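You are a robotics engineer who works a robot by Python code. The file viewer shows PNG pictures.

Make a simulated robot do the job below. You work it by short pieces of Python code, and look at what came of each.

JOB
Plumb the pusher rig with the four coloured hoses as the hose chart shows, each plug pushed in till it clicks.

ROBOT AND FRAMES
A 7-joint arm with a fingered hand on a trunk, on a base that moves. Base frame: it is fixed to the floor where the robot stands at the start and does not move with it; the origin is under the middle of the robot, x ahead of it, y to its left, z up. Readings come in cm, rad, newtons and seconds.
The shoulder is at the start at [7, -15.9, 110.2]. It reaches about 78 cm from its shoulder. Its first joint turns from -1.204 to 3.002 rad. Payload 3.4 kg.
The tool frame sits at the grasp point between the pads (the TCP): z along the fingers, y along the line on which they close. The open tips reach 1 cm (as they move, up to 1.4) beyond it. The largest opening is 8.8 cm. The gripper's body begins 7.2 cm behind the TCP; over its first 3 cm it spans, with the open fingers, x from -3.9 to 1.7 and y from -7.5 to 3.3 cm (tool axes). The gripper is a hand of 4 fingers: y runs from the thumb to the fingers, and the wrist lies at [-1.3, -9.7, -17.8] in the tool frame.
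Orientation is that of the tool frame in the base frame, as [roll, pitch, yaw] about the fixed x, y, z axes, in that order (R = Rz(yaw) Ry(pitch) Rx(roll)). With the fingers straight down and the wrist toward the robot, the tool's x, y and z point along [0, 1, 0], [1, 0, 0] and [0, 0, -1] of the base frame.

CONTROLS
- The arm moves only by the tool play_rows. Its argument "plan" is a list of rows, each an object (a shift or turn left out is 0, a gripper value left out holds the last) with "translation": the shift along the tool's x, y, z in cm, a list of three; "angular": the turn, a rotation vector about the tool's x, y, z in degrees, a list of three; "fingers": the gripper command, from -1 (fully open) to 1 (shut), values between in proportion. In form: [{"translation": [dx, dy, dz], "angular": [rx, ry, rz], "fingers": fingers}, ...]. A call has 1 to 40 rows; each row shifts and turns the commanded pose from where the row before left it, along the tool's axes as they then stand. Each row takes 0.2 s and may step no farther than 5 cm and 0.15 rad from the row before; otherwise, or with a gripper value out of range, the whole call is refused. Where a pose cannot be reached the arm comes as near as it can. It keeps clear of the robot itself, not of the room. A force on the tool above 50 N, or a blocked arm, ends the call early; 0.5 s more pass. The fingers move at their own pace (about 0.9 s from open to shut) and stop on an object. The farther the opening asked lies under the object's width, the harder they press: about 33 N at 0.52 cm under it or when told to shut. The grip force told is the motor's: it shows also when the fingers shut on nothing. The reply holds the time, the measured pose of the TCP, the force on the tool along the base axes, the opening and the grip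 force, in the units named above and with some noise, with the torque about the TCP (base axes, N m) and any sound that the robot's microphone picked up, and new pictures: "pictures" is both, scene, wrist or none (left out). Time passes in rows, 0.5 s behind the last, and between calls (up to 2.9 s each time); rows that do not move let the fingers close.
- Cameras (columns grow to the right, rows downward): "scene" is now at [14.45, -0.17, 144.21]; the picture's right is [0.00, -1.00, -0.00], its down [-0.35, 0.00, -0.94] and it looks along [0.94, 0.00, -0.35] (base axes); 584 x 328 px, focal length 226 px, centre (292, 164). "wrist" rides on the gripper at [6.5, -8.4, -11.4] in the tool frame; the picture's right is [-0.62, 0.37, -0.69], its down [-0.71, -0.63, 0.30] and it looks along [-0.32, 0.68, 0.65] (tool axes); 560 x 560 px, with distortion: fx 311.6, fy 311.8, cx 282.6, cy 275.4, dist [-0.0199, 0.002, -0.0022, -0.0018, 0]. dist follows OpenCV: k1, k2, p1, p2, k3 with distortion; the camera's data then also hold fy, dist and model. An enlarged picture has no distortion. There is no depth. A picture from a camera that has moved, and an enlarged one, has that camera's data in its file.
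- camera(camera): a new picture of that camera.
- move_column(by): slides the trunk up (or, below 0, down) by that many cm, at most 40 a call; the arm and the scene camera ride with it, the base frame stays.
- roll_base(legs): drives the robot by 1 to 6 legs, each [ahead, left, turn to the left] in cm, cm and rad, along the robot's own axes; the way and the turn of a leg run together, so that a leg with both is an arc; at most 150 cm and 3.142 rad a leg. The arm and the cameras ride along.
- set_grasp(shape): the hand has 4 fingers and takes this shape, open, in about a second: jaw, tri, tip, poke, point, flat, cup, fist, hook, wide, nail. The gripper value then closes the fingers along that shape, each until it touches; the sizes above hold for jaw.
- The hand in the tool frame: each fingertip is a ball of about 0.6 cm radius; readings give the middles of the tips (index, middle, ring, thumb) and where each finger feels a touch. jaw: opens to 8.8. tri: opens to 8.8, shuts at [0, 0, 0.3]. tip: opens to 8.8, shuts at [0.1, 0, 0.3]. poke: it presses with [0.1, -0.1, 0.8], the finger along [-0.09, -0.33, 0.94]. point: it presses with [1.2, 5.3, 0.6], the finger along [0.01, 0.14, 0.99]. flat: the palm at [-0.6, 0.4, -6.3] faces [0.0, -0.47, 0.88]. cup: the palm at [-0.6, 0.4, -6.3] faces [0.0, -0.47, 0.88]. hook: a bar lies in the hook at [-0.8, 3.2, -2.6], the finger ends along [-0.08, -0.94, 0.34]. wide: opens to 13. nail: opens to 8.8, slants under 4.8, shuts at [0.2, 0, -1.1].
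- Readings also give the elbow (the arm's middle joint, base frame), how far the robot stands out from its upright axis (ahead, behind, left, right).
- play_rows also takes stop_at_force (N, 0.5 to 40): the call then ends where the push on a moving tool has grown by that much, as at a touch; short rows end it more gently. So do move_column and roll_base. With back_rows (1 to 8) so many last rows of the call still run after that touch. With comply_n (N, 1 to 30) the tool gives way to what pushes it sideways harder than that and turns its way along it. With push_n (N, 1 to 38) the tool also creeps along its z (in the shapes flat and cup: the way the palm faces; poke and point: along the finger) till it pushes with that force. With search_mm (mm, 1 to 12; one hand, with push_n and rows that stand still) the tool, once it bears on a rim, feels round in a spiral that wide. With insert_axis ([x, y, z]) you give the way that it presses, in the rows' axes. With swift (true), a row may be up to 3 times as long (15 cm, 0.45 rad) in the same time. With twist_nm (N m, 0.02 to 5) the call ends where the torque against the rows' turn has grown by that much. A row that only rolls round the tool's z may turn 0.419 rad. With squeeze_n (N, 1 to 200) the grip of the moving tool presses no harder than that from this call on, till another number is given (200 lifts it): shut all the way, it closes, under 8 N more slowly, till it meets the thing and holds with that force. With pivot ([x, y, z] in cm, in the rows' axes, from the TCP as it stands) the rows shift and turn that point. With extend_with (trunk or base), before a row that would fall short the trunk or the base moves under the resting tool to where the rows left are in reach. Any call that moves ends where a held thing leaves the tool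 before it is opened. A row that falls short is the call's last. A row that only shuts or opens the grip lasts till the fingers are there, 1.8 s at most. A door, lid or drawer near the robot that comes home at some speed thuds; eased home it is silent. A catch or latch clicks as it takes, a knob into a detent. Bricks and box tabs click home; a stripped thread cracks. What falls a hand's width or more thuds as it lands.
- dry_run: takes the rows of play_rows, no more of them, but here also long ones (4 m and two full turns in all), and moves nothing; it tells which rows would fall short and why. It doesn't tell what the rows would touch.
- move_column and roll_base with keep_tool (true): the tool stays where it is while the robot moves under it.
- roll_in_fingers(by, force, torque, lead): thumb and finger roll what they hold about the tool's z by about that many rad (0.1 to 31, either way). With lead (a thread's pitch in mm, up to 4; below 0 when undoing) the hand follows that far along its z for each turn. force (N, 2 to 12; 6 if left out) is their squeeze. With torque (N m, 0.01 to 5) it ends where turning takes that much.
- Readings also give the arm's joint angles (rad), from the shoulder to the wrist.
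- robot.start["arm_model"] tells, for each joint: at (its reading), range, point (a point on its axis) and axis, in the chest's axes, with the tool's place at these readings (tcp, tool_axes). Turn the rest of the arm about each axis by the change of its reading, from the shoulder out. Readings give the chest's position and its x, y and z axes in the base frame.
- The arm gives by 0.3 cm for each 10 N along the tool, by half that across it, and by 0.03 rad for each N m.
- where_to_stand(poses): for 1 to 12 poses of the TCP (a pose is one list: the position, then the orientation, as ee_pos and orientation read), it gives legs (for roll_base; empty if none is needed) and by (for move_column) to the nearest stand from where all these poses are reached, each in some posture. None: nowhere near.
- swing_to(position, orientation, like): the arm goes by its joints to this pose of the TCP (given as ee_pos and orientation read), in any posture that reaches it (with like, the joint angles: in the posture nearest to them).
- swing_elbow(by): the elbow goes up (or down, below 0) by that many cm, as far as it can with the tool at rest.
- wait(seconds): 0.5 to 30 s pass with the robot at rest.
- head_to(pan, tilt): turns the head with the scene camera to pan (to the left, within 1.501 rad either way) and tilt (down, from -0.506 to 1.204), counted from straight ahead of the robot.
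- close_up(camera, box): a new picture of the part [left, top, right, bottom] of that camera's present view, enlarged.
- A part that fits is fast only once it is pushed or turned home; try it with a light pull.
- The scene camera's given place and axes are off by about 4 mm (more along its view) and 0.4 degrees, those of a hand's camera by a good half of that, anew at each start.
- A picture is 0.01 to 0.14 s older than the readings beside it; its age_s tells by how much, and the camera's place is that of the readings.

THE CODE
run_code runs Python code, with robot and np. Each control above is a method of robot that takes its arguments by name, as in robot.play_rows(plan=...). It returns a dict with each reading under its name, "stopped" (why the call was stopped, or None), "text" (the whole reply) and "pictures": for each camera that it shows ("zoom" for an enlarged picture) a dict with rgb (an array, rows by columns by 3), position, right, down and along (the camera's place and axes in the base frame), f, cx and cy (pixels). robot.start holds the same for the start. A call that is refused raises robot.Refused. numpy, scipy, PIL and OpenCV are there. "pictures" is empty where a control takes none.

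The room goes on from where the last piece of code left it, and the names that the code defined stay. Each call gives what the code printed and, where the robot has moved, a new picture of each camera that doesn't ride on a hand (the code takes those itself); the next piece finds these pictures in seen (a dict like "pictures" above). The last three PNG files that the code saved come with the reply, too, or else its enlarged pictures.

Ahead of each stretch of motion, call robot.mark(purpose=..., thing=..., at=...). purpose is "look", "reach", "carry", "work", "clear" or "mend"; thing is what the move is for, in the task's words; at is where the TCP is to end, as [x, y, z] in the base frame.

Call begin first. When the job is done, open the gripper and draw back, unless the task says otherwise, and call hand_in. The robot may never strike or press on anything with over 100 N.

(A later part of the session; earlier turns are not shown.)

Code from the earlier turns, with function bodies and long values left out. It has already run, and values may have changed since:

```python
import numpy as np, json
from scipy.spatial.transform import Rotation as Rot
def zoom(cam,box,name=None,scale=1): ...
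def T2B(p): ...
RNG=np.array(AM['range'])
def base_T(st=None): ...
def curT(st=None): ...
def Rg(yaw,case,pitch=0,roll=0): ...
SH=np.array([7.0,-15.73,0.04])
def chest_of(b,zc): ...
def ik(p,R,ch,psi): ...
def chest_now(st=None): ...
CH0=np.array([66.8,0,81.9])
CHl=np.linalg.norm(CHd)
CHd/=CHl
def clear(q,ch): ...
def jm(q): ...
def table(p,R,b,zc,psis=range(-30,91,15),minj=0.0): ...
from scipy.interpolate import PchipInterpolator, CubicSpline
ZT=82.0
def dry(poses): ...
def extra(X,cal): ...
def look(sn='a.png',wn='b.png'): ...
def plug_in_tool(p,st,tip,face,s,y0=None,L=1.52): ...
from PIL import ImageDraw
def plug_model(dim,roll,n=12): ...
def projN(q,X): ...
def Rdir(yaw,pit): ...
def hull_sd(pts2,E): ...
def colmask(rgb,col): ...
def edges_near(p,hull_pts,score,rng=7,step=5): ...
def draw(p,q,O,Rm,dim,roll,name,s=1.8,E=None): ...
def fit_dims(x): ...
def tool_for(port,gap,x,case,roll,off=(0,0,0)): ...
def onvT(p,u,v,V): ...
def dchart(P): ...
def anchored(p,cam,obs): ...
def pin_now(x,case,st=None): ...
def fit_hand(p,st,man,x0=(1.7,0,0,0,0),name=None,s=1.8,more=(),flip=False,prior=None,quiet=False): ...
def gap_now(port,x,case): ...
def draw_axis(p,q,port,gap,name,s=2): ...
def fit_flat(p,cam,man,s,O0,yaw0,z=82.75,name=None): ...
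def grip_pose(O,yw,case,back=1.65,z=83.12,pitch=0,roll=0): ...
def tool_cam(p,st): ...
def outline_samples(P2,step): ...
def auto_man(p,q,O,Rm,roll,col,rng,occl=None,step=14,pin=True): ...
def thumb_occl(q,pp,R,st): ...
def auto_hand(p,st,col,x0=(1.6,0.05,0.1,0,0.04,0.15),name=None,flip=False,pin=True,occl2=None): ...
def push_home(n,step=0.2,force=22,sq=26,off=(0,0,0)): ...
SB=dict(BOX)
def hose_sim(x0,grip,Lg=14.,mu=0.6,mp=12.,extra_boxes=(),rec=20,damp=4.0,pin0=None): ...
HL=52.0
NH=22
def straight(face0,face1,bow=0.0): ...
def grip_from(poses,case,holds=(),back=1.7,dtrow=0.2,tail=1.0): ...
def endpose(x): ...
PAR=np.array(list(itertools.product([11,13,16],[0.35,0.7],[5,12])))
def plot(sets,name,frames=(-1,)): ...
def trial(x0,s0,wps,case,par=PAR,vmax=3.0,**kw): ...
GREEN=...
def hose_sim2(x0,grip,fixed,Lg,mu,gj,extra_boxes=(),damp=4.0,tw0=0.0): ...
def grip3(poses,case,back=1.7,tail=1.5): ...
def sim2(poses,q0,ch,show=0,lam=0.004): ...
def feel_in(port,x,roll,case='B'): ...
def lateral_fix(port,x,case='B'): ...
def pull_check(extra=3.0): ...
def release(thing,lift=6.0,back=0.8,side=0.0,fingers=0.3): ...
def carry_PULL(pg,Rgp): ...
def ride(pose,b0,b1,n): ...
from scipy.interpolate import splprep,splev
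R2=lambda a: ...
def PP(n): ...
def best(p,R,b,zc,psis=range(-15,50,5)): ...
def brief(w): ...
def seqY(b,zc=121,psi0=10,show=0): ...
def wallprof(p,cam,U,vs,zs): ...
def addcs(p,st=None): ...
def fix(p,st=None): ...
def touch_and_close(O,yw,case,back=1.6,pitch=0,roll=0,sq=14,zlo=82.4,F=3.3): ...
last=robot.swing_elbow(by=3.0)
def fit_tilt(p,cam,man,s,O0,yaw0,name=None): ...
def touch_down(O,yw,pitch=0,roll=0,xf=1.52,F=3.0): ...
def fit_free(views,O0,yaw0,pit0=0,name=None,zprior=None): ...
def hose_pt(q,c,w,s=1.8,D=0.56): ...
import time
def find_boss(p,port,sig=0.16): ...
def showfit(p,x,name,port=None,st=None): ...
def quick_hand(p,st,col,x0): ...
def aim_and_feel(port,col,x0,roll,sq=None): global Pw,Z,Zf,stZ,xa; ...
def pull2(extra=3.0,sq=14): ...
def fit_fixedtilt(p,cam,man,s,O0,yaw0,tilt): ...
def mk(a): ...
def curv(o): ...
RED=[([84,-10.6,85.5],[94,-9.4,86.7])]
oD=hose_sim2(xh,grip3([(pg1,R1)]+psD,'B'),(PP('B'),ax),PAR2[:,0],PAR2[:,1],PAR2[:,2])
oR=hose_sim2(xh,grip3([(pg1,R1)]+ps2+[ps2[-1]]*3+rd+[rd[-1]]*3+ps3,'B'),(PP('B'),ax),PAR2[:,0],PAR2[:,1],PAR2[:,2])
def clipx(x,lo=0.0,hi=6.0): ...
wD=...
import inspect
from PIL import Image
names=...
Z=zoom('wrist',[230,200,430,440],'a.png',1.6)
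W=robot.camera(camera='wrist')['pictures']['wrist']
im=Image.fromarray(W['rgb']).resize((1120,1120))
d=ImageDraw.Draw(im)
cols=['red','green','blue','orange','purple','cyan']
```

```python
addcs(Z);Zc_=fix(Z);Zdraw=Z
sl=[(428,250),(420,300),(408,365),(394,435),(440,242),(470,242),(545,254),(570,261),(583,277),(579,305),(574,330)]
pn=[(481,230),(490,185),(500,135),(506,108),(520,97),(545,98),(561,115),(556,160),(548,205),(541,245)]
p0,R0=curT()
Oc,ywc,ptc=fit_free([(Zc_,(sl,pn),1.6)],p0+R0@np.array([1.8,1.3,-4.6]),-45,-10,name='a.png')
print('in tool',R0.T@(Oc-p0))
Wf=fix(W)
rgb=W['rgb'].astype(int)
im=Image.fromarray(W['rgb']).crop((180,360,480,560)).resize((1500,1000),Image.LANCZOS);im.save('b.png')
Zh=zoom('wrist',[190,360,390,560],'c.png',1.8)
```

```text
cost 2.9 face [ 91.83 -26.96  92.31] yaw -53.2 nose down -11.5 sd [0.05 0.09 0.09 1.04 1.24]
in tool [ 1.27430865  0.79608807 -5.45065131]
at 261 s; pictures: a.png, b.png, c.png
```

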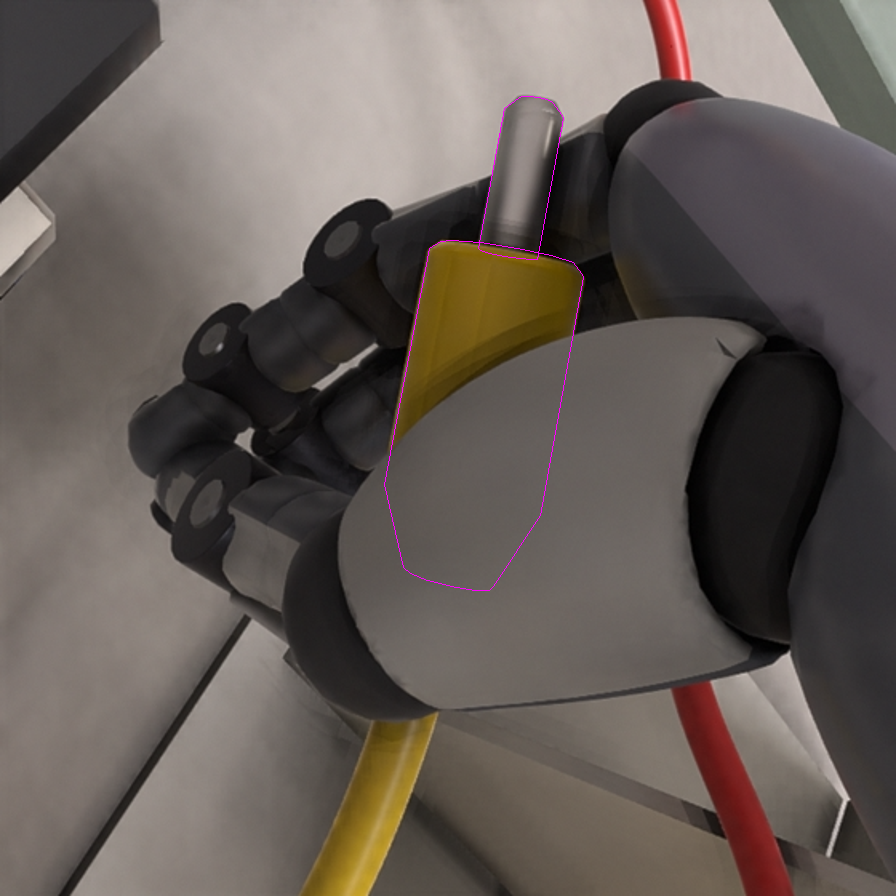

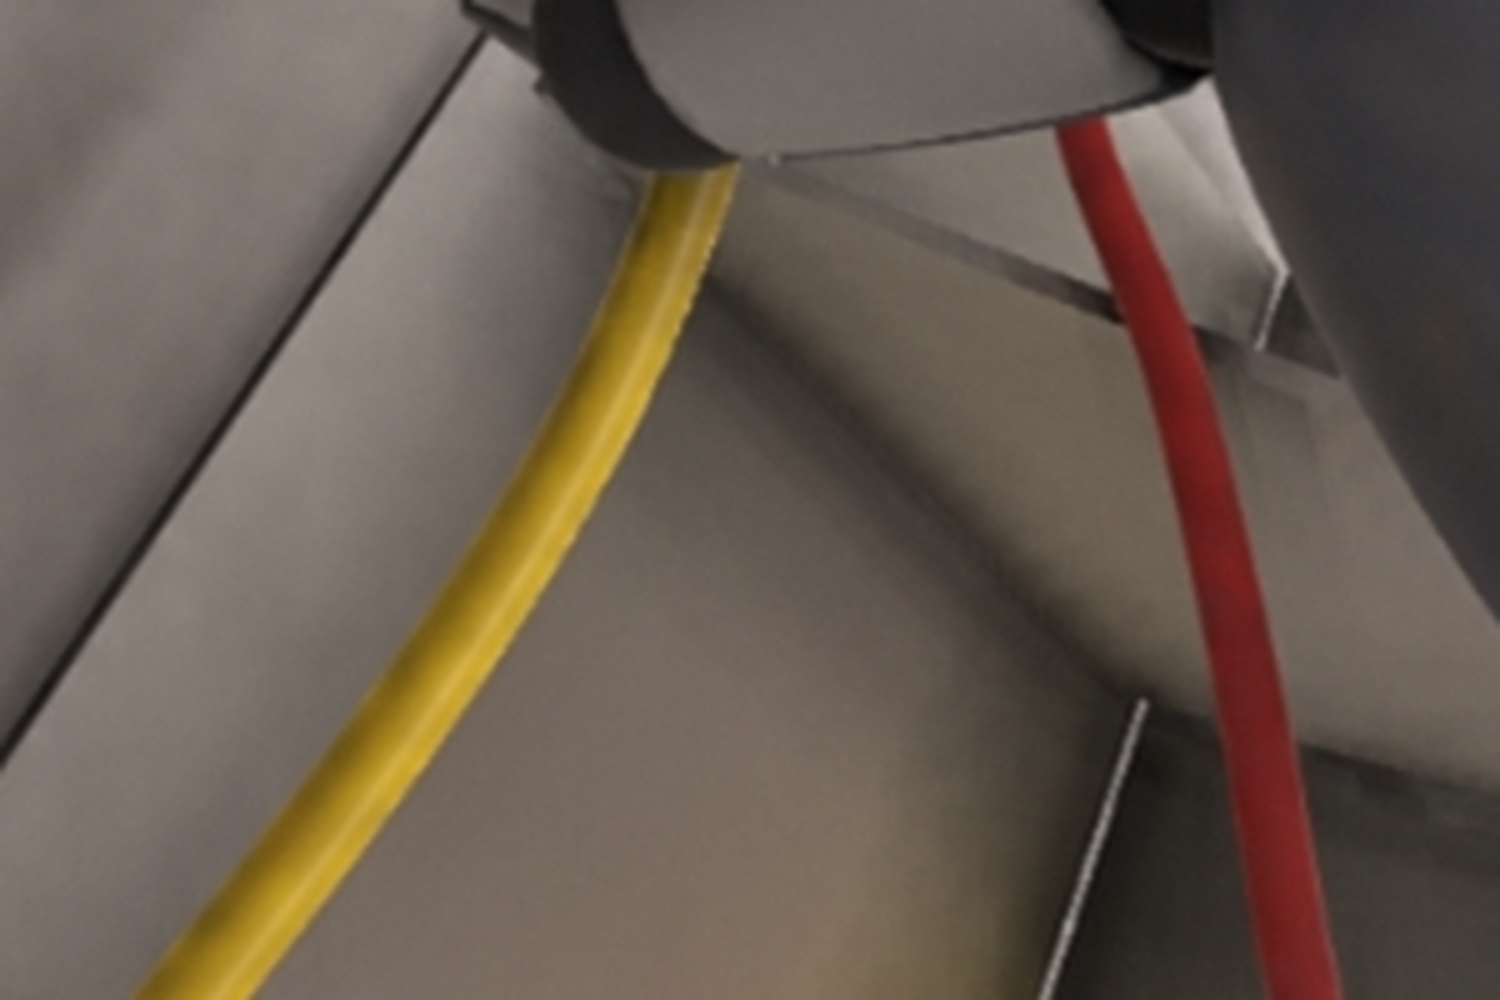

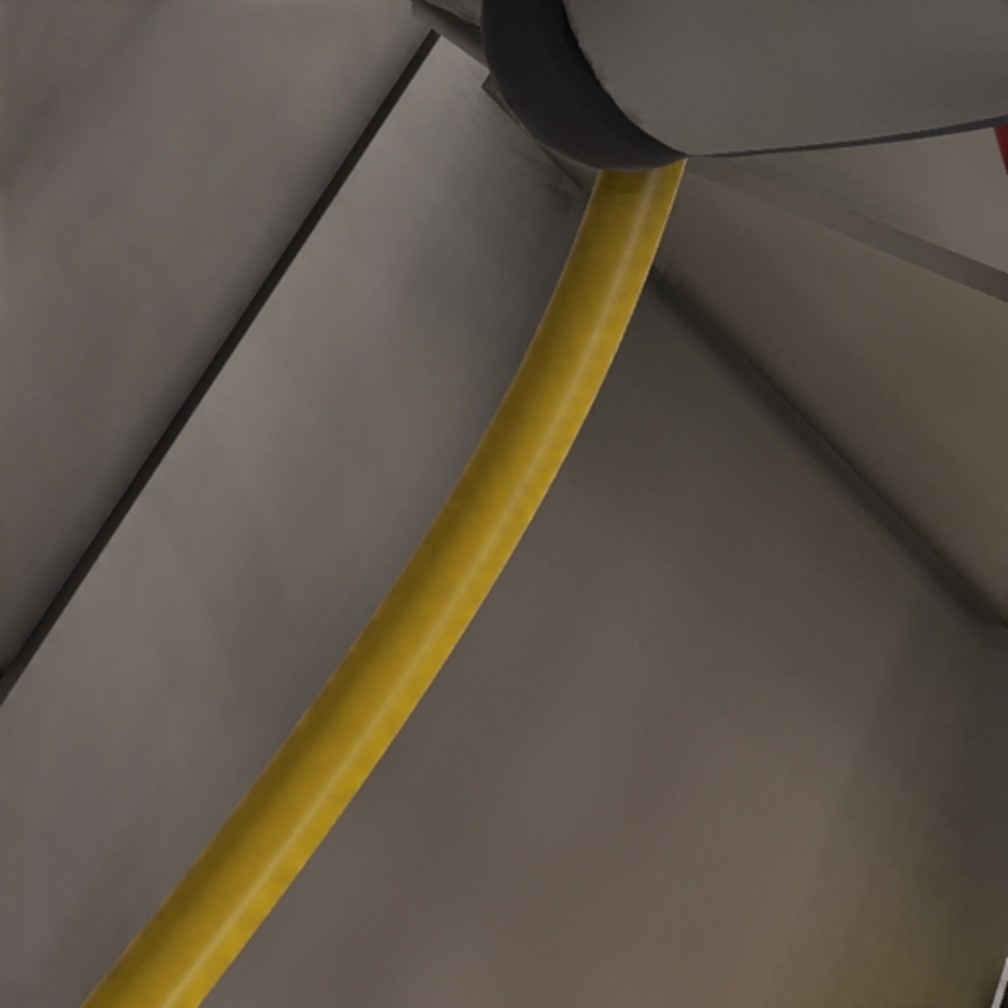

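```python
Zhf=fix(Zh)
for c,w_ in [((628,220),80),((572,370),82),((500,500),84),((400,660),86),((290,810),89),((160,980),92)]:
    print(hose_pt(Zhf,c,w_))
Zr=zoom('wrist',[350,370,540,560],'a.png',1.8)
# B plug rear & the hose there
print(projN(W,np.array([PP('B'),PP('B')-[3.4,0,0],PP('B')-[6,0,0.3]])))
print(oD[-1][2].round(1).tolist())
print(oD[-1][3].round(1).tolist())
```

```text
[ 89.6 -22.5  91.9]
[ 89.3 -21.5  91.8]
[ 89.1 -20.6  91.6]
[ 88.9 -19.5  91.3]
[ 88.9 -18.5  91.1]
[ 88.9 -17.4  90.8]
[[ -6.31768377 493.76392065]
 [ 85.70666724 544.27035453]
 [141.71652668 570.86283968]]
[[92.1, -24.7, 87.1], [88.7, -24.7, 87.1], [86.5, -24.2, 86.9], [84.9, -22.6, 86.2], [84.3, -20.5, 85.3], [84.4, -18.2, 84.5], [85.1, -16.1, 83.8], [86.0, -14.0, 83.3], [87.0, -11.8, 82.9], [87.7, -9.6, 82.6], [87.9, -7.2, 82.4], [87.3, -5.0, 82.3], [85.8, -3.1, 82.3], [83.6, -2.4, 82.3], [81.3, -2.9, 82.4], [79.6, -4.6, 82.7], [79.0, -6.8, 83.2], [79.4, -9.1, 83.8], [80.5, -11.1, 84.4], [82.1, -12.6, 85.1], [84.1, -13.8, 85.8], [86.3, -14.6, 86.3], [88.6, -15.1, 86.8], [90.9, -15.2, 86.9], [94.3, -15.2, 86.9]]
[[92.1, -24.7, 87.1], [88.7, -24.8, 87.1], [86.4, -24.9, 87.0], [84.0, -25.1, 86.8], [81.7, -25.3, 86.4], [79.4, -25.4, 85.9], [77.1, -25.4, 85.3], [74.8, -25.1, 84.6], [72.7, -24.5, 84.0], [70.7, -23.3, 83.4], [69.3, -21.5, 82.8], [68.5, -19.3, 82.4], [68.5, -17.0, 82.3], [69.4, -14.8, 82.3], [71.0, -13.1, 82.5], [73.0, -12.1, 82.9], [75.3, -11.6, 83.4], [77.6, -11.7, 84.0], [79.8, -12.2, 84.7], [82.0, -12.9, 85.3], [84.1, -13.7, 85.9], [86.3, -14.4, 86.4], [88.6, -15.0, 86.8], [90.9, -15.2, 86.9], [94.3, -15.2, 86.9]]
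at 261 s; pictures: a.png
```

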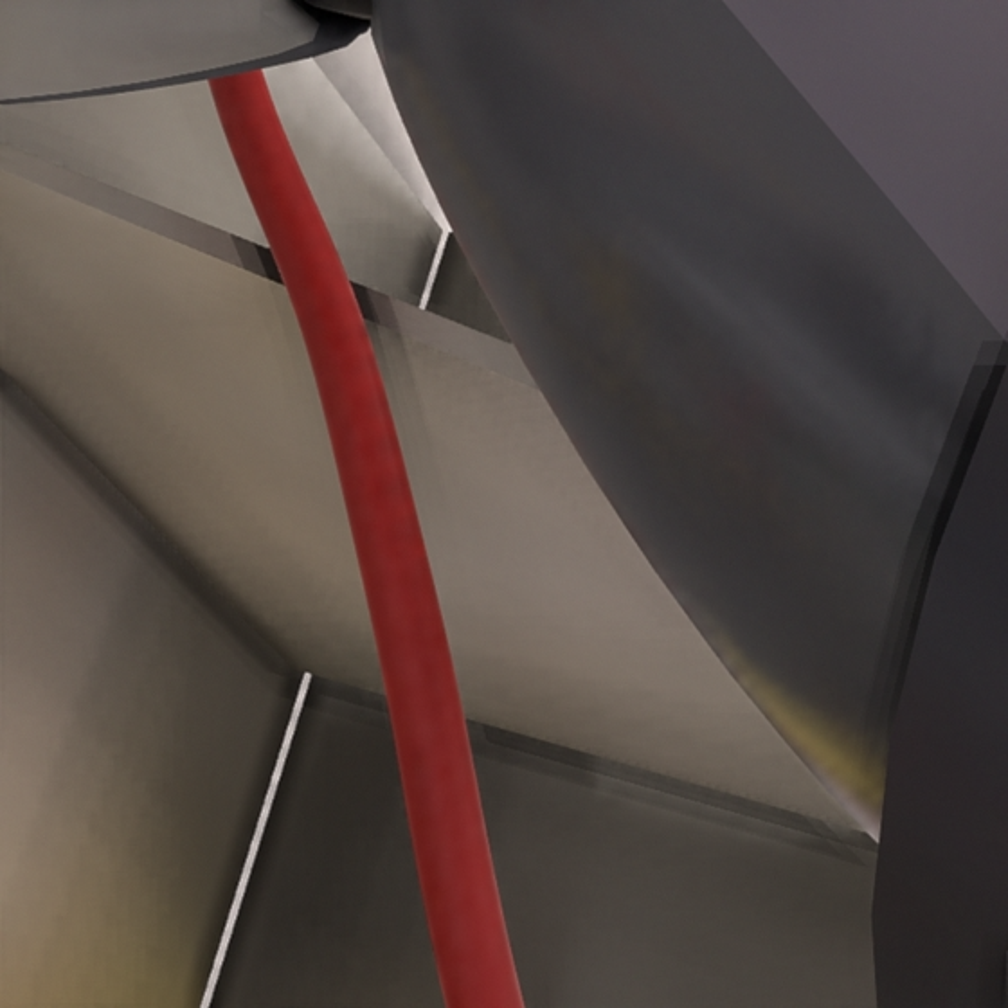

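```python
Zrf=fix(Zr)
for c,w_ in [((238,80),49),((320,290),64),((375,480),70),((430,730),72),((485,1000),76)]:
    print(hose_pt(Zrf,c,w_))
Zs=zoom('scene',[400,190,584,300],'a.png',2.2)
print(np.shape(oR), oR[-1][0].round(1).tolist() if np.ndim(oR)==4 else None)
try:
    import numba; print('numba',numba.__version__)
except Exception as e: print(e)
```

```text
[ 82.5 -27.8  89.1]
[ 84.1 -25.   91.9]
[ 83.9 -23.7  92.7]
[ 82.6 -22.5  92.9]
[ 81.6 -21.2  93.3]
(57, 6, 25, 3) [[92.1, -24.7, 87.0], [88.7, -24.8, 87.1], [86.5, -25.0, 87.6], [84.6, -25.3, 89.0], [83.2, -25.5, 90.9], [81.9, -25.5, 92.8], [80.4, -25.0, 94.5], [78.5, -24.0, 95.4], [76.6, -22.7, 95.1], [75.1, -21.4, 93.9], [73.9, -20.5, 92.1], [72.8, -19.7, 90.2], [71.8, -19.0, 88.2], [71.3, -18.1, 86.1], [71.8, -17.0, 84.1], [73.3, -15.9, 82.8], [75.5, -15.1, 82.3], [77.8, -14.6, 82.3], [80.0, -14.4, 82.8], [82.2, -14.4, 83.7], [84.3, -14.6, 84.8], [86.4, -14.9, 85.8], [88.6, -15.1, 86.6], [90.9, -15.2, 86.9], [94.3, -15.2, 86.9]]
No module named 'numba'
at 261 s; pictures: a.png
```

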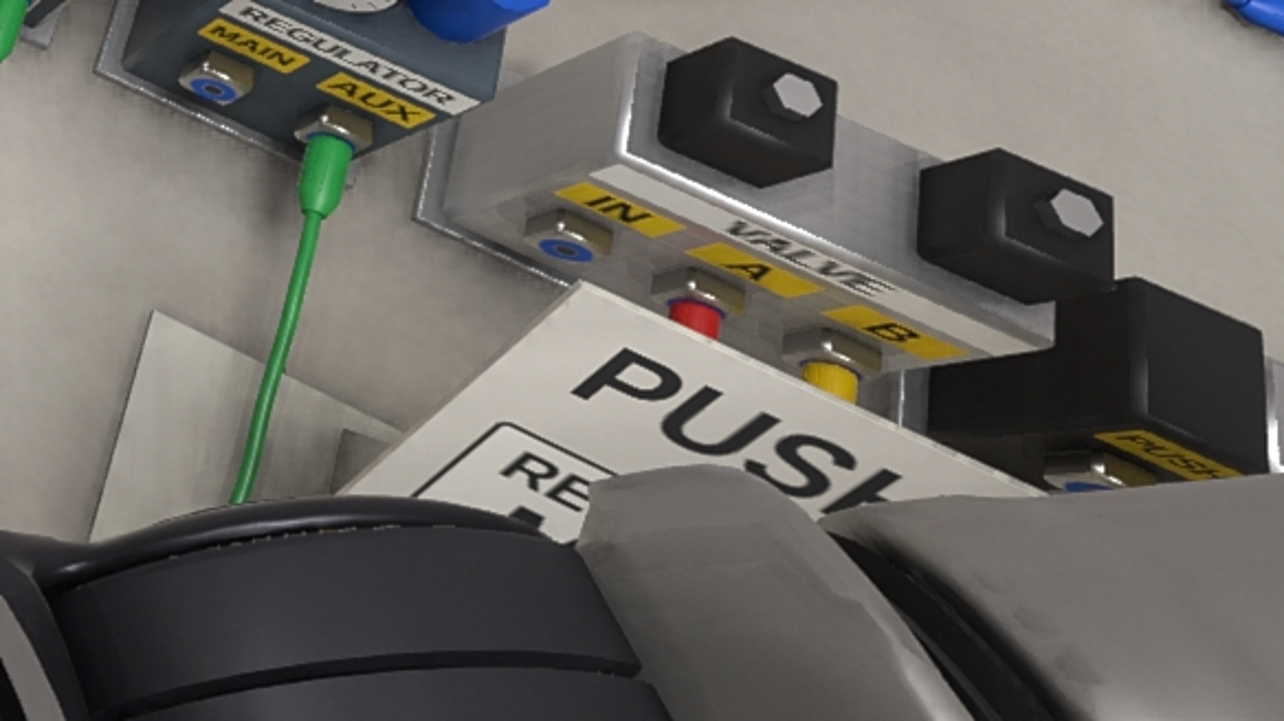

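```python
def segseg(p,d1,a,d2):
    r=p-a;A=(d1*d1).sum(-1);E=(d2*d2).sum(-1);f=(d2*r).sum(-1);c=(d1*r).sum(-1);b=(d1*d2).sum(-1);den=A*E-b*b+1e-9
    s=np.clip((b*f-c*E)/den,0,1);t=np.clip((b*s+f)/E,0,1);s=np.clip((b*t-c)/A,0,1);return s,p+s[...,None]*d1-a-t[...,None]*d2
def hose_sim4(x0,grip,fixed,par,caps,trel=99,damp=4.0,tw0=0.0,boxes=None,selfn=14):
    """node 0 held till trel, then free; other plug fixed. par rows: Lg,mu,mp,gj. caps: list of (a,b,r,self)"""
    Lg,mu,mp,gj=np.array(par,float).T;B=len(Lg);x=np.broadcast_to(x0,(B,)+x0.shape[-2:]).copy();N=x.shape[1];v=np.zeros_like(x)
    l0=np.full(N-1,HL/(N-3));l0[0]=3.4;l0[-1]=3.4;l=l0[1];rad=np.full(N,0.28);rad[0]=0.8;rad[1]=0.55;rs=np.full(N-1,0.28);rs[0]=0.75
    mass=np.full((B,N),l);mass[:,1]=l/2+mp/2;mass[:,0]=mp/2+1
    kb=(Lg**3*981/l)[:,None,None]*np.ones((1,N-2,1));kb[:,0]*=2;kb[:,-1]*=2;GJ=gj*Lg**3*981
    dt=0.0007;ks=0.3*l/dt**2;bx=list((boxes or SB).values());LO=np.array([b[0] for b in bx],float);HI=np.array([b[1] for b in bx],float)
    CA=np.array([c[0] for c in caps],float);CD=np.array([c[1] for c in caps],float)-CA;CR=np.array([c[2] for c in caps]);SF=np.array([c[3] for c in caps],bool);off=np.where(SF[None,:]&(np.arange(N-1)[:,None]>=selfn),99.,0);off[-1]=99
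    T,fg=grip;out=[];nst=int(T/dt);nC=np.array([CHd[2],0,-CHd[0]]);tw=np.zeros(B)+tw0;prev=None;log=[];sub=np.linspace(0,1,6)[:-1]+0.0
    for it in range(nst+1):
        held=it*dt<trel
        if held:
            if it%8==0: f0,d0,u0=fg(it*dt);f1,d1,_=fg((it+8)*dt)
            a=(it%8)/8;fc=f0+(f1-f0)*a;dr=d0+(d1-d0)*a;x[:,0]=fc;x[:,1]=fc-3.4*dr;v[:,:2]=0
        else: tw*=0.998
        x[:,-1]=fixed[0];x[:,-2]=fixed[0]-3.4*fixed[1];v[:,-2:]=0
        e=x[:,1:]-x[:,:-1];L=np.sqrt((e*e).sum(-1,keepdims=True));t=e/L
        cr=np.cross(t[:,:-1],t[:,1:]);cs=(t[:,:-1]*t[:,1:]).sum(-1,keepdims=True)
        if held and it%8==0:
            n=np.broadcast_to(u0,(B,3)).copy()
            for i in range(N-2): n=n-(t[:,i]+t[:,i+1])*((n*t[:,i+1]).sum(-1,keepdims=True)/(1+cs[:,i]))
            ang=np.arctan2((np.cross(n,[0,0,1.])*t[:,-1]).sum(-1),n[:,2])
            if prev is not None: tw+=(ang-prev+np.pi)%(2*np.pi)-np.pi
            prev=ang
        fs=ks*(L-l0[None,:,None])*t+0.1*l/dt*((v[:,1:]-v[:,:-1])*t).sum(-1,keepdims=True)*t
        dv=(v[:,1:]-v[:,:-1])/L
        if held: dv[:,0]=dv[:,1]
        c=kb*((t[:,1:]-t[:,:-1]))+np.minimum(kb*0.02,0.03*l**3/dt)*(dv[:,1:]-dv[:,:-1]);g=np.zeros_like(e);g[:,1:]+=c;g[:,:-1]-=c;g=(g-t*(g*t).sum(-1,keepdims=True))/L+fs
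        k2=(GJ*tw/HL)[:,None,None]*cr/(1+cs);g[:,1:]+=k2/L[:,1:];g[:,:-1]+=k2/L[:,:-1]
        F=np.zeros_like(x);F[:,:-1]+=g;F[:,1:]-=g
        v+=dt*(F/mass[...,None]-damp*v);v[...,2]-=981*dt
        if it%6==0:
            s,Dv=segseg(x[:,:-1,None,:],e[:,:,None,:],CA,CD);dn=np.sqrt((Dv*Dv).sum(-1));dd=dn-CR+off;k=dd.argmin(-1)[...,None]
            dist=np.take_along_axis(dd,k,2)[...,0];sc_=np.take_along_axis(s,k,2)[...,0];nb=np.take_along_axis(Dv,k[...,None],2)[:,:,0];nb/=np.linalg.norm(nb,axis=-1,keepdims=True)+1e-9
            P_=x[:,:-1,None,:]+sub[:,None]*e[:,:,None,:]
            D=P_[...,None,:]-np.clip(P_[...,None,:],LO,HI);d2=(D*D).sum(-1);k=d2.argmin(-1)[...,None];cands=[(np.take_along_axis(D,k[...,None],3)[:,:,:,0],0.1)]
            Q=P_-CH0;C=CH0+np.clip(Q@CHd,0,CHl)[...,None]*CHd;C[...,1]=np.clip(P_[...,1],-34.5,7.5);cands.append((P_-C,0.5))
            for gv in (-26.9,-0.9):
                a_=np.array([84.5,82.]);b_=np.array([78.4,102.5]);ed=(b_-a_)/np.linalg.norm(b_-a_);nn=np.array([ed[1],-ed[0]]);p2=P_[...,[0,2]];s=np.clip((p2-a_)@ed,0,21.4);o=np.minimum((p2-a_)@nn,0);o=np.where(Q@nC>0,o,0);c2=a_+s[...,None]*ed+o[...,None]*nn
                cands.append((P_-np.stack([c2[...,0],np.full(c2.shape[:3],gv),c2[...,1]],-1),0.45))
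            for Dv,th in cands:
                dn=np.sqrt((Dv*Dv).sum(-1));k=dn.argmin(-1)[...,None];dm=np.take_along_axis(dn,k,2)[...,0];Dm=np.take_along_axis(Dv,k[...,None],2)[:,:,0];m_=dm-th<dist;m_[:,-1]=False
                nb=np.where(m_[...,None],Dm/np.maximum(dm,1e-6)[...,None],nb);sc_=np.where(m_,sub[k[...,0]],sc_);dist=np.where(m_,dm-th,dist)
            w1=sc_[...,None];w0=1-w1;xr=w0*x[:,:-1]+w1*x[:,1:];im_=w0**2/mass[:,:-1,None]+w1**2/mass[:,1:,None]
        gap=dist+((w0*x[:,:-1]+w1*x[:,1:]-xr)*nb).sum(-1)-rs;vc=w0*v[:,:-1]+w1*v[:,1:];vn=(vc*nb).sum(-1);j=0.7*np.maximum(0,-np.where(gap>0,gap,0.03*gap)/dt-vn);vt=vc-vn[...,None]*nb;sp=np.sqrt((vt*vt).sum(-1))+1e-9
        J=(j[...,None]*nb-vt*np.minimum(0.7,mu[:,None]*j/sp)[...,None])/im_;v[:,:-1]+=w0*J/mass[:,:-1,None];v[:,1:]+=w1*J/mass[:,1:,None]
        gap=x[...,2]-ZT-rad;j=np.maximum(0,-np.where(gap>0,gap,0.05*gap)/dt-v[...,2]);sp=np.sqrt((v[...,:2]**2).sum(-1))+1e-9;v[...,2]+=j;v[...,:2]*=(1-np.minimum(1,mu[:,None]*j/sp))[...,None]
        x+=dt*v
        if it%int(0.2/dt)==0:
            out.append(x.copy());Fp=(F[:,0]+F[:,1]-fs[:,0]*0)/981;log.append(np.column_stack([(Fp*t[:,0]).sum(-1),np.linalg.norm(cr[:,0],axis=-1)*kb[:,0,0]/981,np.degrees(tw)]))
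    out.append(x.copy());return np.array(out),np.array(log)
def poly(P,r,s=False): return [(P[i],P[i+1],r,s) for i in range(len(P)-1)]
PA,PB_,PL=PP('A'),PP('B'),PP('PULL')
redP=[PA-[3.4,0,0],[87,-10.2,86.6],[83,-10.2,85.8],[79,-10.8,85.6],[76,-12.5,87],[75.5,-15,90],[78,-18.5,92.5],[81.6,-21.2,93.0],[83.5,-24,92],[83,-27.8,90],[83.3,-33,88],[85.5,-37.5,87.2],[88,-39.2,87],PL-[3.4,0,0]]
CAPS=poly(redP,0.28)+[(PA,PA-[2.8,0,0],0.8,False),(PL,PL-[2.8,0,0],0.8,False),(PB_,PB_-[2.8,0,0],0.8,True)]+poly([PB_-[3.4,0,0],[88,-15.0,86.8],[85.5,-14.5,86.4]],0.28,True)
dc=Rdir(np.radians(ywc),0)@Rot.from_euler('y',np.radians(ptc)).as_matrix()@[1,0,0]
def resample(ctrl,n):
    ctrl=np.array(ctrl,float);tck,_=splprep(ctrl.T,s=0,k=3);Pp=np.array(splev(np.linspace(0,1,600),tck)).T;sL=np.r_[0,np.cumsum(np.linalg.norm(np.diff(Pp,axis=0),axis=1))];print('len',sL[-1].round(1));return np.array([np.interp(np.linspace(0,sL[-1],n+1),sL,Pp[:,k]) for k in range(3)]).T
mid=resample([Oc-3.4*dc,[89.2,-21,91.5],[88.9,-17.4,90.8],[89,-10,88.6],[87.5,-4.5,86.5],[83,-2.2,86],[78.5,-4.5,86.3],[78,-9,86.8],[80.5,-12.3,87],[85.5,-14.5,86.6],PB_-[3.4,0,0]],NH)
xc0=np.vstack([Oc,mid,PB_]);FB=(PB_,np.array([1.,0,0]))
P4=[[11,0.35,12,0.8],[11,0.7,12,0.8],[11,0.5,5,0.3],[14,0.35,12,0.8],[14,0.7,5,0.8],[14,0.5,12,0.0]]
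t0=time.time();o,lg=hose_sim4(xc0,(1.6,lambda t:(Oc,dc,np.array([0,0,1.])-dc*dc[2])),FB,P4,CAPS,damp=12);print(time.time()-t0);print(lg[-1].round(0));plot([o[-1]],'a.png')
for k in (0,3,5): print(o[-1][k].round(1).tolist())
oC=o
```

```text
len 51.4
2.2550363540649414
[[  8. 182.  20.]
 [  8. 184.  20.]
 [  8. 183.  21.]
 [  6. 366.  17.]
 [  6. 365.  17.]
 [  6. 364.  18.]]
[[91.8, -27.0, 92.3], [89.8, -24.3, 91.6], [88.8, -22.3, 91.1], [88.2, -20.0, 90.4], [88.0, -17.8, 89.8], [88.1, -15.5, 89.1], [88.2, -13.2, 88.4], [88.3, -11.0, 87.6], [88.2, -8.8, 86.7], [87.7, -6.7, 85.6], [86.8, -4.8, 84.5], [85.3, -3.4, 83.5], [83.2, -2.6, 82.8], [80.8, -2.7, 82.6], [78.8, -3.9, 83.0], [77.7, -5.8, 83.9], [77.6, -7.9, 84.9], [78.4, -9.9, 85.8], [79.9, -11.6, 86.5], [81.8, -13.0, 86.8], [83.9, -14.0, 86.9], [86.2, -14.7, 87.0], [88.5, -15.1, 87.0], [90.9, -15.2, 86.9], [94.3, -15.2, 86.9]]
[[91.8, -27.0, 92.3], [89.8, -24.3, 91.6], [88.8, -22.3, 91.1], [88.2, -20.0, 90.4], [88.0, -17.8, 89.7], [88.1, -15.5, 89.0], [88.2, -13.2, 88.3], [88.2, -11.0, 87.6], [88.0, -8.7, 86.8], [87.5, -6.6, 85.9], [86.4, -4.6, 85.1], [84.8, -3.1, 84.4], [82.6, -2.3, 83.9], [80.3, -2.6, 83.8], [78.3, -3.9, 84.1], [77.3, -5.9, 84.7], [77.3, -8.1, 85.4], [78.2, -10.2, 86.1], [79.7, -11.9, 86.5], [81.7, -13.2, 86.8], [83.9, -14.2, 86.9], [86.2, -14.8, 86.9], [88.5, -15.1, 87.0], [90.9, -15.2, 86.9], [94.3, -15.2, 86.9]]
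[[91.8, -27.0, 92.3], [89.8, -24.3, 91.6], [88.8, -22.3, 91.1], [88.2, -20.0, 90.4], [88.0, -17.8, 89.7], [88.0, -15.5, 89.0], [88.1, -13.2, 88.3], [88.1, -11.0, 87.6], [88.0, -8.7, 86.7], [87.4, -6.6, 85.9], [86.3, -4.7, 85.0], [84.7, -3.1, 84.3], [82.5, -2.4, 83.8], [80.2, -2.6, 83.8], [78.2, -3.9, 84.1], [77.2, -5.9, 84.7], [77.2, -8.2, 85.4], [78.2, -10.2, 86.1], [79.7, -12.0, 86.5], [81.7, -13.3, 86.8], [83.9, -14.2, 86.9], [86.2, -14.8, 87.0], [88.5, -15.1, 87.0], [90.9, -15.2, 87.0], [94.3, -15.2, 86.9]]
at 261 s; pictures: a.png
```

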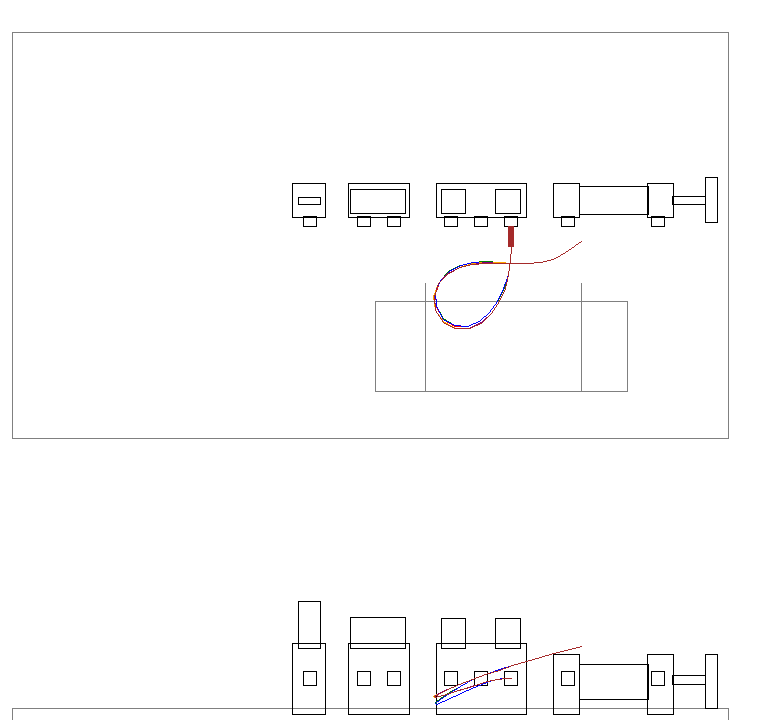

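```python
def dirv(yaw,up): 
    a,b=np.radians([yaw,up]);return np.array([np.cos(a)*np.cos(b),np.sin(a)*np.cos(b),np.sin(b)])
def plugpath(wp,speed=6.0,tail=2.0,start=None):
    A=np.array([start or list(Oc)+[ywc,-ptc]]+[list(w) for w in wp],float)
    dtt=np.maximum(np.linalg.norm(np.diff(A[:,:3],axis=0),axis=1)/speed,np.abs(np.diff(A[:,3]))/30);tt=np.r_[0,np.cumsum(np.maximum(dtt,0.2))];fp=PchipInterpolator(tt,A)
    def g(t):
        a=fp(min(t,tt[-1]));d=dirv(a[3],a[4]);u=np.array([0,0,1.])-d*d[2];return a[:3],d,u/np.linalg.norm(u)
    return (tt[-1]+0.3+tail,g),tt[-1]+0.3
def ep(x):
    d=x[...,0,:]-x[...,1,:];return np.concatenate([x[...,0,:],np.degrees(np.arctan2(d[...,1],d[...,0]))[...,None],np.degrees(np.arcsin(d[...,2]/np.linalg.norm(d,axis=-1)))[...,None]],-1).round(1).tolist()
res={}
for nm_,wp in {'low':[(89,-33,84,-85,-15)],'low2':[(88,-36,83.2,-90,-15)],'cap':[(98,-27,92.0,-70,0)],'barrel':[(96,-29,93,-60,5),(99,-33,90.5,-70,0)]}.items():
    g,tr=plugpath(wp);o,lg=hose_sim4(oC[-1],g,FB,P4,CAPS,trel=tr);res[nm_]=o;print(nm_,ep(o[-1]));print('   max pull',lg[:int(tr/0.2),:,0].max(0).round(0),lg[:int(tr/0.2),:,0].min(0).round(0))
plot([res['low'][-1],res['low2'][-1]],'a.png');plot([res['cap'][-1],res['barrel'][-1]],'b.png')
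```

```text
low [[89.3, -31.1, 82.8, -97.6, -16.4], [88.7, -32.2, 82.8, -94.5, -14.0], [89.4, -31.3, 82.8, -97.4, -17.0], [90.6, -26.0, 84.0, -90.3, -21.0], [92.2, -30.0, 82.8, -85.3, -22.1], [91.3, -27.2, 82.8, -86.6, -25.5]]
   max pull [22. 31. 24. 30. 46. 34.] [8. 8. 8. 6. 6. 6.]
low2 [[88.9, -33.4, 82.8, -98.5, -11.9], [88.1, -34.7, 82.8, -101.8, -9.1], [88.2, -34.5, 82.8, -100.0, -10.8], [90.6, -26.2, 83.8, -90.2, -21.6], [90.7, -32.5, 82.8, -91.7, -18.0], [90.7, -29.4, 82.8, -90.2, -21.6]]
   max pull [26. 38. 30. 39. 57. 44.] [8. 8. 8. 6. 6. 6.]
cap [[96.5, -22.8, 92.0, -62.5, 18.1], [98.1, -26.5, 92.3, -64.8, 12.3], [97.8, -25.7, 92.4, -64.3, 14.6], [96.2, -22.8, 91.9, -80.5, 14.7], [96.7, -25.7, 92.4, -80.6, 14.6], [96.8, -25.9, 92.4, -79.7, 13.7]]
   max pull [23. 29. 28. 24. 35. 28.] [8. 8. 8. 6. 6. 6.]
barrel [[96.8, -30.1, 91.1, -83.6, -2.2], [98.3, -33.1, 90.1, -73.8, -10.5], [95.4, -30.8, 88.1, -87.9, -4.1], [96.6, -25.9, 92.3, -81.4, 12.7], [97.5, -30.7, 92.4, -80.8, 6.7], [97.7, -32.9, 90.7, -81.4, -6.0]]
   max pull [ 60. 102.  78.  65. 130.  91.] [-23. -19. -23. -56. -72. -81.]
at 261 s; pictures: a.png, b.png
```

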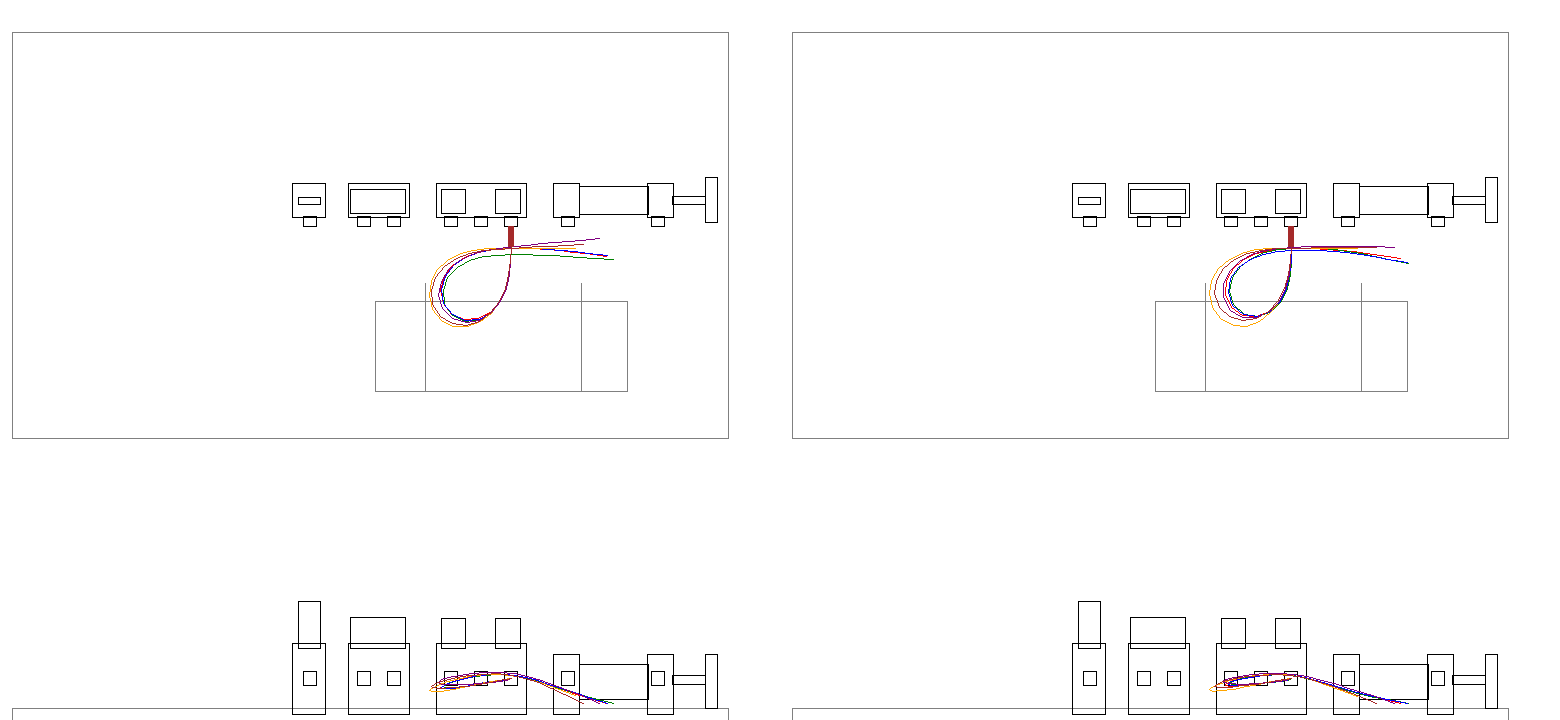

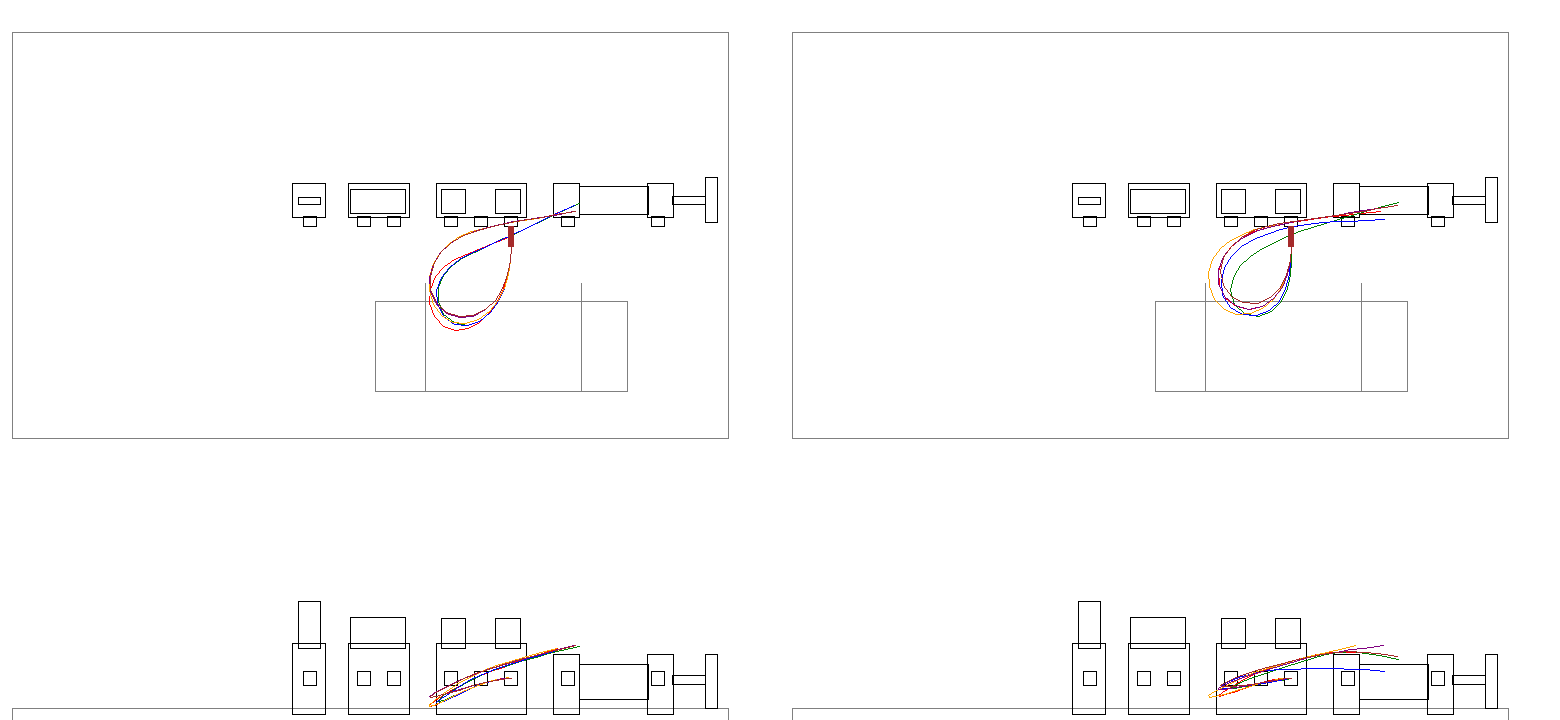

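```python
b=base_T(last);zc=last['chest position'][2];print(b,zc)
for yw_,pit,rol,pp in [(-95,-15,0,(89.5,-30,83.5)),(-95,-15,12,(89.5,-30,83.5)),(-80,-15,8,(89.5,-30,83.5)),(-45,0,10,(89.5,-31,83.2))]:
    print(yw_,pit,rol);table(pp,Rg(yw_,'B',pit,rol),b,zc,psis=range(-30,61,10),minj=0.02)
print(RNG)
```

```text
[49.34210963 28.05851417  0.4963889 ] 121.06
-95 -15 0
-95 -15 12
-80 -15 8
-45 0 10
   -30 [ 1.44  1.28 -0.36  0.68  0.03 -0.86  1.57] 0.64 chart 0.8/fore rig 2.0/hand4
   -20 [ 1.51  1.34 -0.27  0.68 -0.19 -0.86  1.64] 0.64 chart 0.6/fore rig 2.0/hand4
   -10 [ 1.57  1.4  -0.16  0.68 -0.4  -0.88  1.71] 0.64 chart 0.3/fore rig 2.0/hand4
   -10 [ 1.57  1.4  -0.16  0.68  2.74  0.88 -1.43] 0.12 chart 0.3/fore rig 2.0/hand4
   0 [ 1.61  1.46 -0.04  0.68 -0.6  -0.9   1.78] 0.64 chart -0.0/fore rig 2.0/hand4
   0 [ 1.61  1.46 -0.04  0.68  2.54  0.9  -1.36] 0.33 chart -0.0/fore rig 2.0/hand4
   10 [ 1.57  1.52  0.16  0.68 -0.8  -0.94  1.83] 0.64 chart -0.4/fore rig 2.0/hand4
   10 [ 1.57  1.52  0.16  0.68  2.34  0.94 -1.31] 0.52 chart -0.4/fore rig 2.0/hand4
   20 [-0.13  1.56  2.03  0.68 -0.99 -0.99  1.88] 0.53 chart -0.9/fore rig 2.0/hand4
   20 [-0.13  1.56  2.03  0.68  2.15  0.99 -1.27] 0.53 chart -0.9/fore rig 2.0/hand4
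   30 [ 2.16  1.64 -0.1   0.68 -1.17 -1.04  1.91] 0.64 chart -1.4/fore rig 2.0/hand4
   30 [ 2.16  1.64 -0.1   0.68  1.97  1.04 -1.23] 0.64 chart -1.4/fore rig 2.0/hand4
   40 [ 2.16  1.7   0.07  0.68 -1.35 -1.09  1.93] 0.64 chart -1.9/fore rig 2.0/hand4
   40 [ 2.16  1.7   0.07  0.68  1.79  1.09 -1.22] 0.64 chart -1.9/fore rig 2.0/hand4
   50 [ 2.2   1.76  0.19  0.68 -1.52 -1.15  1.94] 0.64 chart -2.5/fore rig 2.0/hand4
   50 [ 2.2   1.76  0.19  0.68  1.62  1.15 -1.21] 0.64 chart -2.5/fore rig 2.0/hand4
   60 [ 2.27  1.81  0.29  0.68 -1.68 -1.2   1.93] 0.64 chart -3.0/fore rig 2.0/hand4
   60 [ 2.27  1.81  0.29  0.68  1.46  1.2  -1.21] 0.64 chart -3.0/fore rig 2.0/hand4
[[-1.15192  2.96706]
 [-0.40143  2.56563]
 [-2.56563  2.56563]
 [ 0.03491  2.51327]
 [-2.86234  2.86234]
 [-2.00713  2.00713]
 [-3.00197  3.00197]]
at 261 s; pictures: none, as the robot has not moved
```

```python
print(SH, chest_now()[0]+chest_now()[1]@SH)
def score(p,R,b,zc,psis=range(-20,71,15),br=1):
    ch=chest_of(b,zc);best_=(-9,None)
    for ps in psis:
        for q in ik(np.array(p,float),R,ch,np.radians(ps)):
            if br and q[5]*br<0: continue
            c=clear(q,ch);s=min(jm(q)*6,c['chart'][0],c['head'][0],c['chest'][0],c['wall'][0],3)
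            if s>best_[0]: best_=(round(s,1),ps,q.round(2),c['rig'])
    return best_
xP0=np.array([1.55,0,0.22,0,0.03,0])
poses={'pick':((89.5,-30,83.5),Rg(-95,'B',-15,8)),'pick2':((89,-33,83.3),Rg(-100,'B',-10,5)),'PUSH':tool_for('PUSH',0,xP0,'B',14),'down':((89.5,-31,83.1),Rg(-40,'B',0,10))}
t0=time.time()
for b_ in [(49.3,28,0.5),(52,20,0.5),(52,14,0.5),(52,8,0.5),(52,20,0.3),(52,14,0.3),(52,8,0.3),(52,14,0.1),(52,4,0.1)]:
    print(b_,{k:score(*v,np.array(b_),121)[:2] for k,v in poses.items()})
print(time.time()-t0)
```

```text
[  7.   -15.73   0.04] [ 63.23025771  16.77350597 121.067494  ]
(49.3, 28, 0.5) {'pick': (-9, None), 'pick2': (-9, None), 'PUSH': (3, 10), 'down': (0.3, -5)}
(52, 20, 0.5) {'pick': (0.7, 10), 'pick2': (-9, None), 'PUSH': (3, 25), 'down': (2.6, -5)}
(52, 14, 0.5) {'pick': (2.3, 25), 'pick2': (1.6, 25), 'PUSH': (2.9, 25), 'down': (3.0, -5)}
(52, 8, 0.5) {'pick': (2.3, 25), 'pick2': (2.5, 25), 'PUSH': (2.8, -20), 'down': (3, -5)}
(52, 20, 0.3) {'pick': (0.6, 10), 'pick2': (-9, None), 'PUSH': (3, -5), 'down': (3.0, -5)}
(52, 14, 0.3) {'pick': (2.1, 25), 'pick2': (1.5, 25), 'PUSH': (3, -5), 'down': (3, -5)}
(52, 8, 0.3) {'pick': (2.0, 25), 'pick2': (2.2, 25), 'PUSH': (2.9, 10), 'down': (3, -5)}
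(52, 14, 0.1) {'pick': (1.7, 25), 'pick2': (0.8, 25), 'PUSH': (3, -5), 'down': (3, -5)}
(52, 4, 0.1) {'pick': (1.9, 40), 'pick2': (1.8, 25), 'PUSH': (3, -5), 'down': (3, -5)}
0.37724876403808594
at 261 s; pictures: none, as the robot has not moved
```

```python
PU=PP('PUSH')
o0=res['low'][-1][[0,0,2,0,2,0]]
st_=[89.3,-31.1,82.8,-97.6,-16.4]
for nm_,wp in {'direct':[(90,-31,86,-70,-5),(91.5,-28,87,-25,0),(92,PU[1],87,0,0),(94.3,PU[1],87,0,0)],
               'high':[(90,-33,90,-75,5),(92,-31,94,-30,0),(92,-27,91,-5,0),(92,PU[1],87,0,0),(94.3,PU[1],87,0,0)],
               'back':[(87.5,-30,86,-70,-5),(88,-25,87,-25,0),(90,PU[1],87,0,0),(94.3,PU[1],87,0,0)]}.items():
    g,tr=plugpath(wp,tail=0.5,start=st_);o,lg=hose_sim4(o0,g,FB,P4,CAPS);res[nm_]=o;print(nm_);print(lg[::3,:,1].round(0).T)
plot([res['direct'][-1],res['high'][-1]],'a.png')
print(res['direct'][-1][0].round(1).tolist())
```

```text
direct
[[ 28. 109. 188. 243. 296. 325. 333. 311.]
 [ 28. 113. 201. 257. 314. 337. 333. 321.]
 [ 69. 111. 198. 250. 304. 333. 333. 315.]
 [ 57. 234. 369. 479. 573. 659. 622. 598.]
 [142. 244. 398. 504. 602. 661. 659. 628.]
 [ 57. 238. 379. 487. 587. 660. 661. 623.]]
high
[[ 28.  55. 117. 193. 269. 310. 329. 315. 319. 307.]
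 [ 28.  54. 120. 200. 277. 308. 315. 301. 320. 310.]
 [ 69.  54. 118. 196. 273. 309. 324. 310. 323. 308.]
 [ 57. 116. 236. 373. 510. 168. 364. 475. 396. 386.]
 [142. 116. 238. 378. 510. 182. 343. 980. 405. 387.]
 [ 57. 116. 237. 376. 512. 615. 655. 649. 647. 623.]]
back
[[ 28. 140. 205. 257. 337. 376. 345. 299.]
 [ 28. 147. 224. 280. 367. 410. 367. 312.]
 [ 69. 146. 213. 267. 350. 390. 348. 302.]
 [ 57. 281. 409. 516. 614. 707. 651. 594.]
 [142. 310. 427. 515. 652. 761. 682. 608.]
 [ 57. 290. 416. 509. 650. 734. 679. 590.]]
[[94.3, -24.6, 87.0], [90.9, -24.6, 87.0], [88.6, -24.0, 87.0], [86.9, -22.4, 87.0], [85.9, -20.2, 87.0], [85.4, -17.9, 87.0], [85.3, -15.5, 87.1], [85.4, -13.2, 87.1], [85.5, -10.8, 86.9], [85.5, -8.4, 86.6], [85.0, -6.2, 86.0], [83.8, -4.2, 85.3], [82.0, -2.9, 84.7], [79.6, -2.8, 84.4], [77.6, -3.9, 84.5], [76.6, -6.0, 85.0], [76.9, -8.3, 85.6], [78.0, -10.3, 86.2], [79.7, -11.9, 86.5], [81.7, -13.1, 86.7], [83.9, -14.1, 86.8], [86.2, -14.7, 86.9], [88.5, -15.1, 86.9], [90.9, -15.2, 86.9], [94.3, -15.2, 86.9]]
at 261 s; pictures: a.png
```

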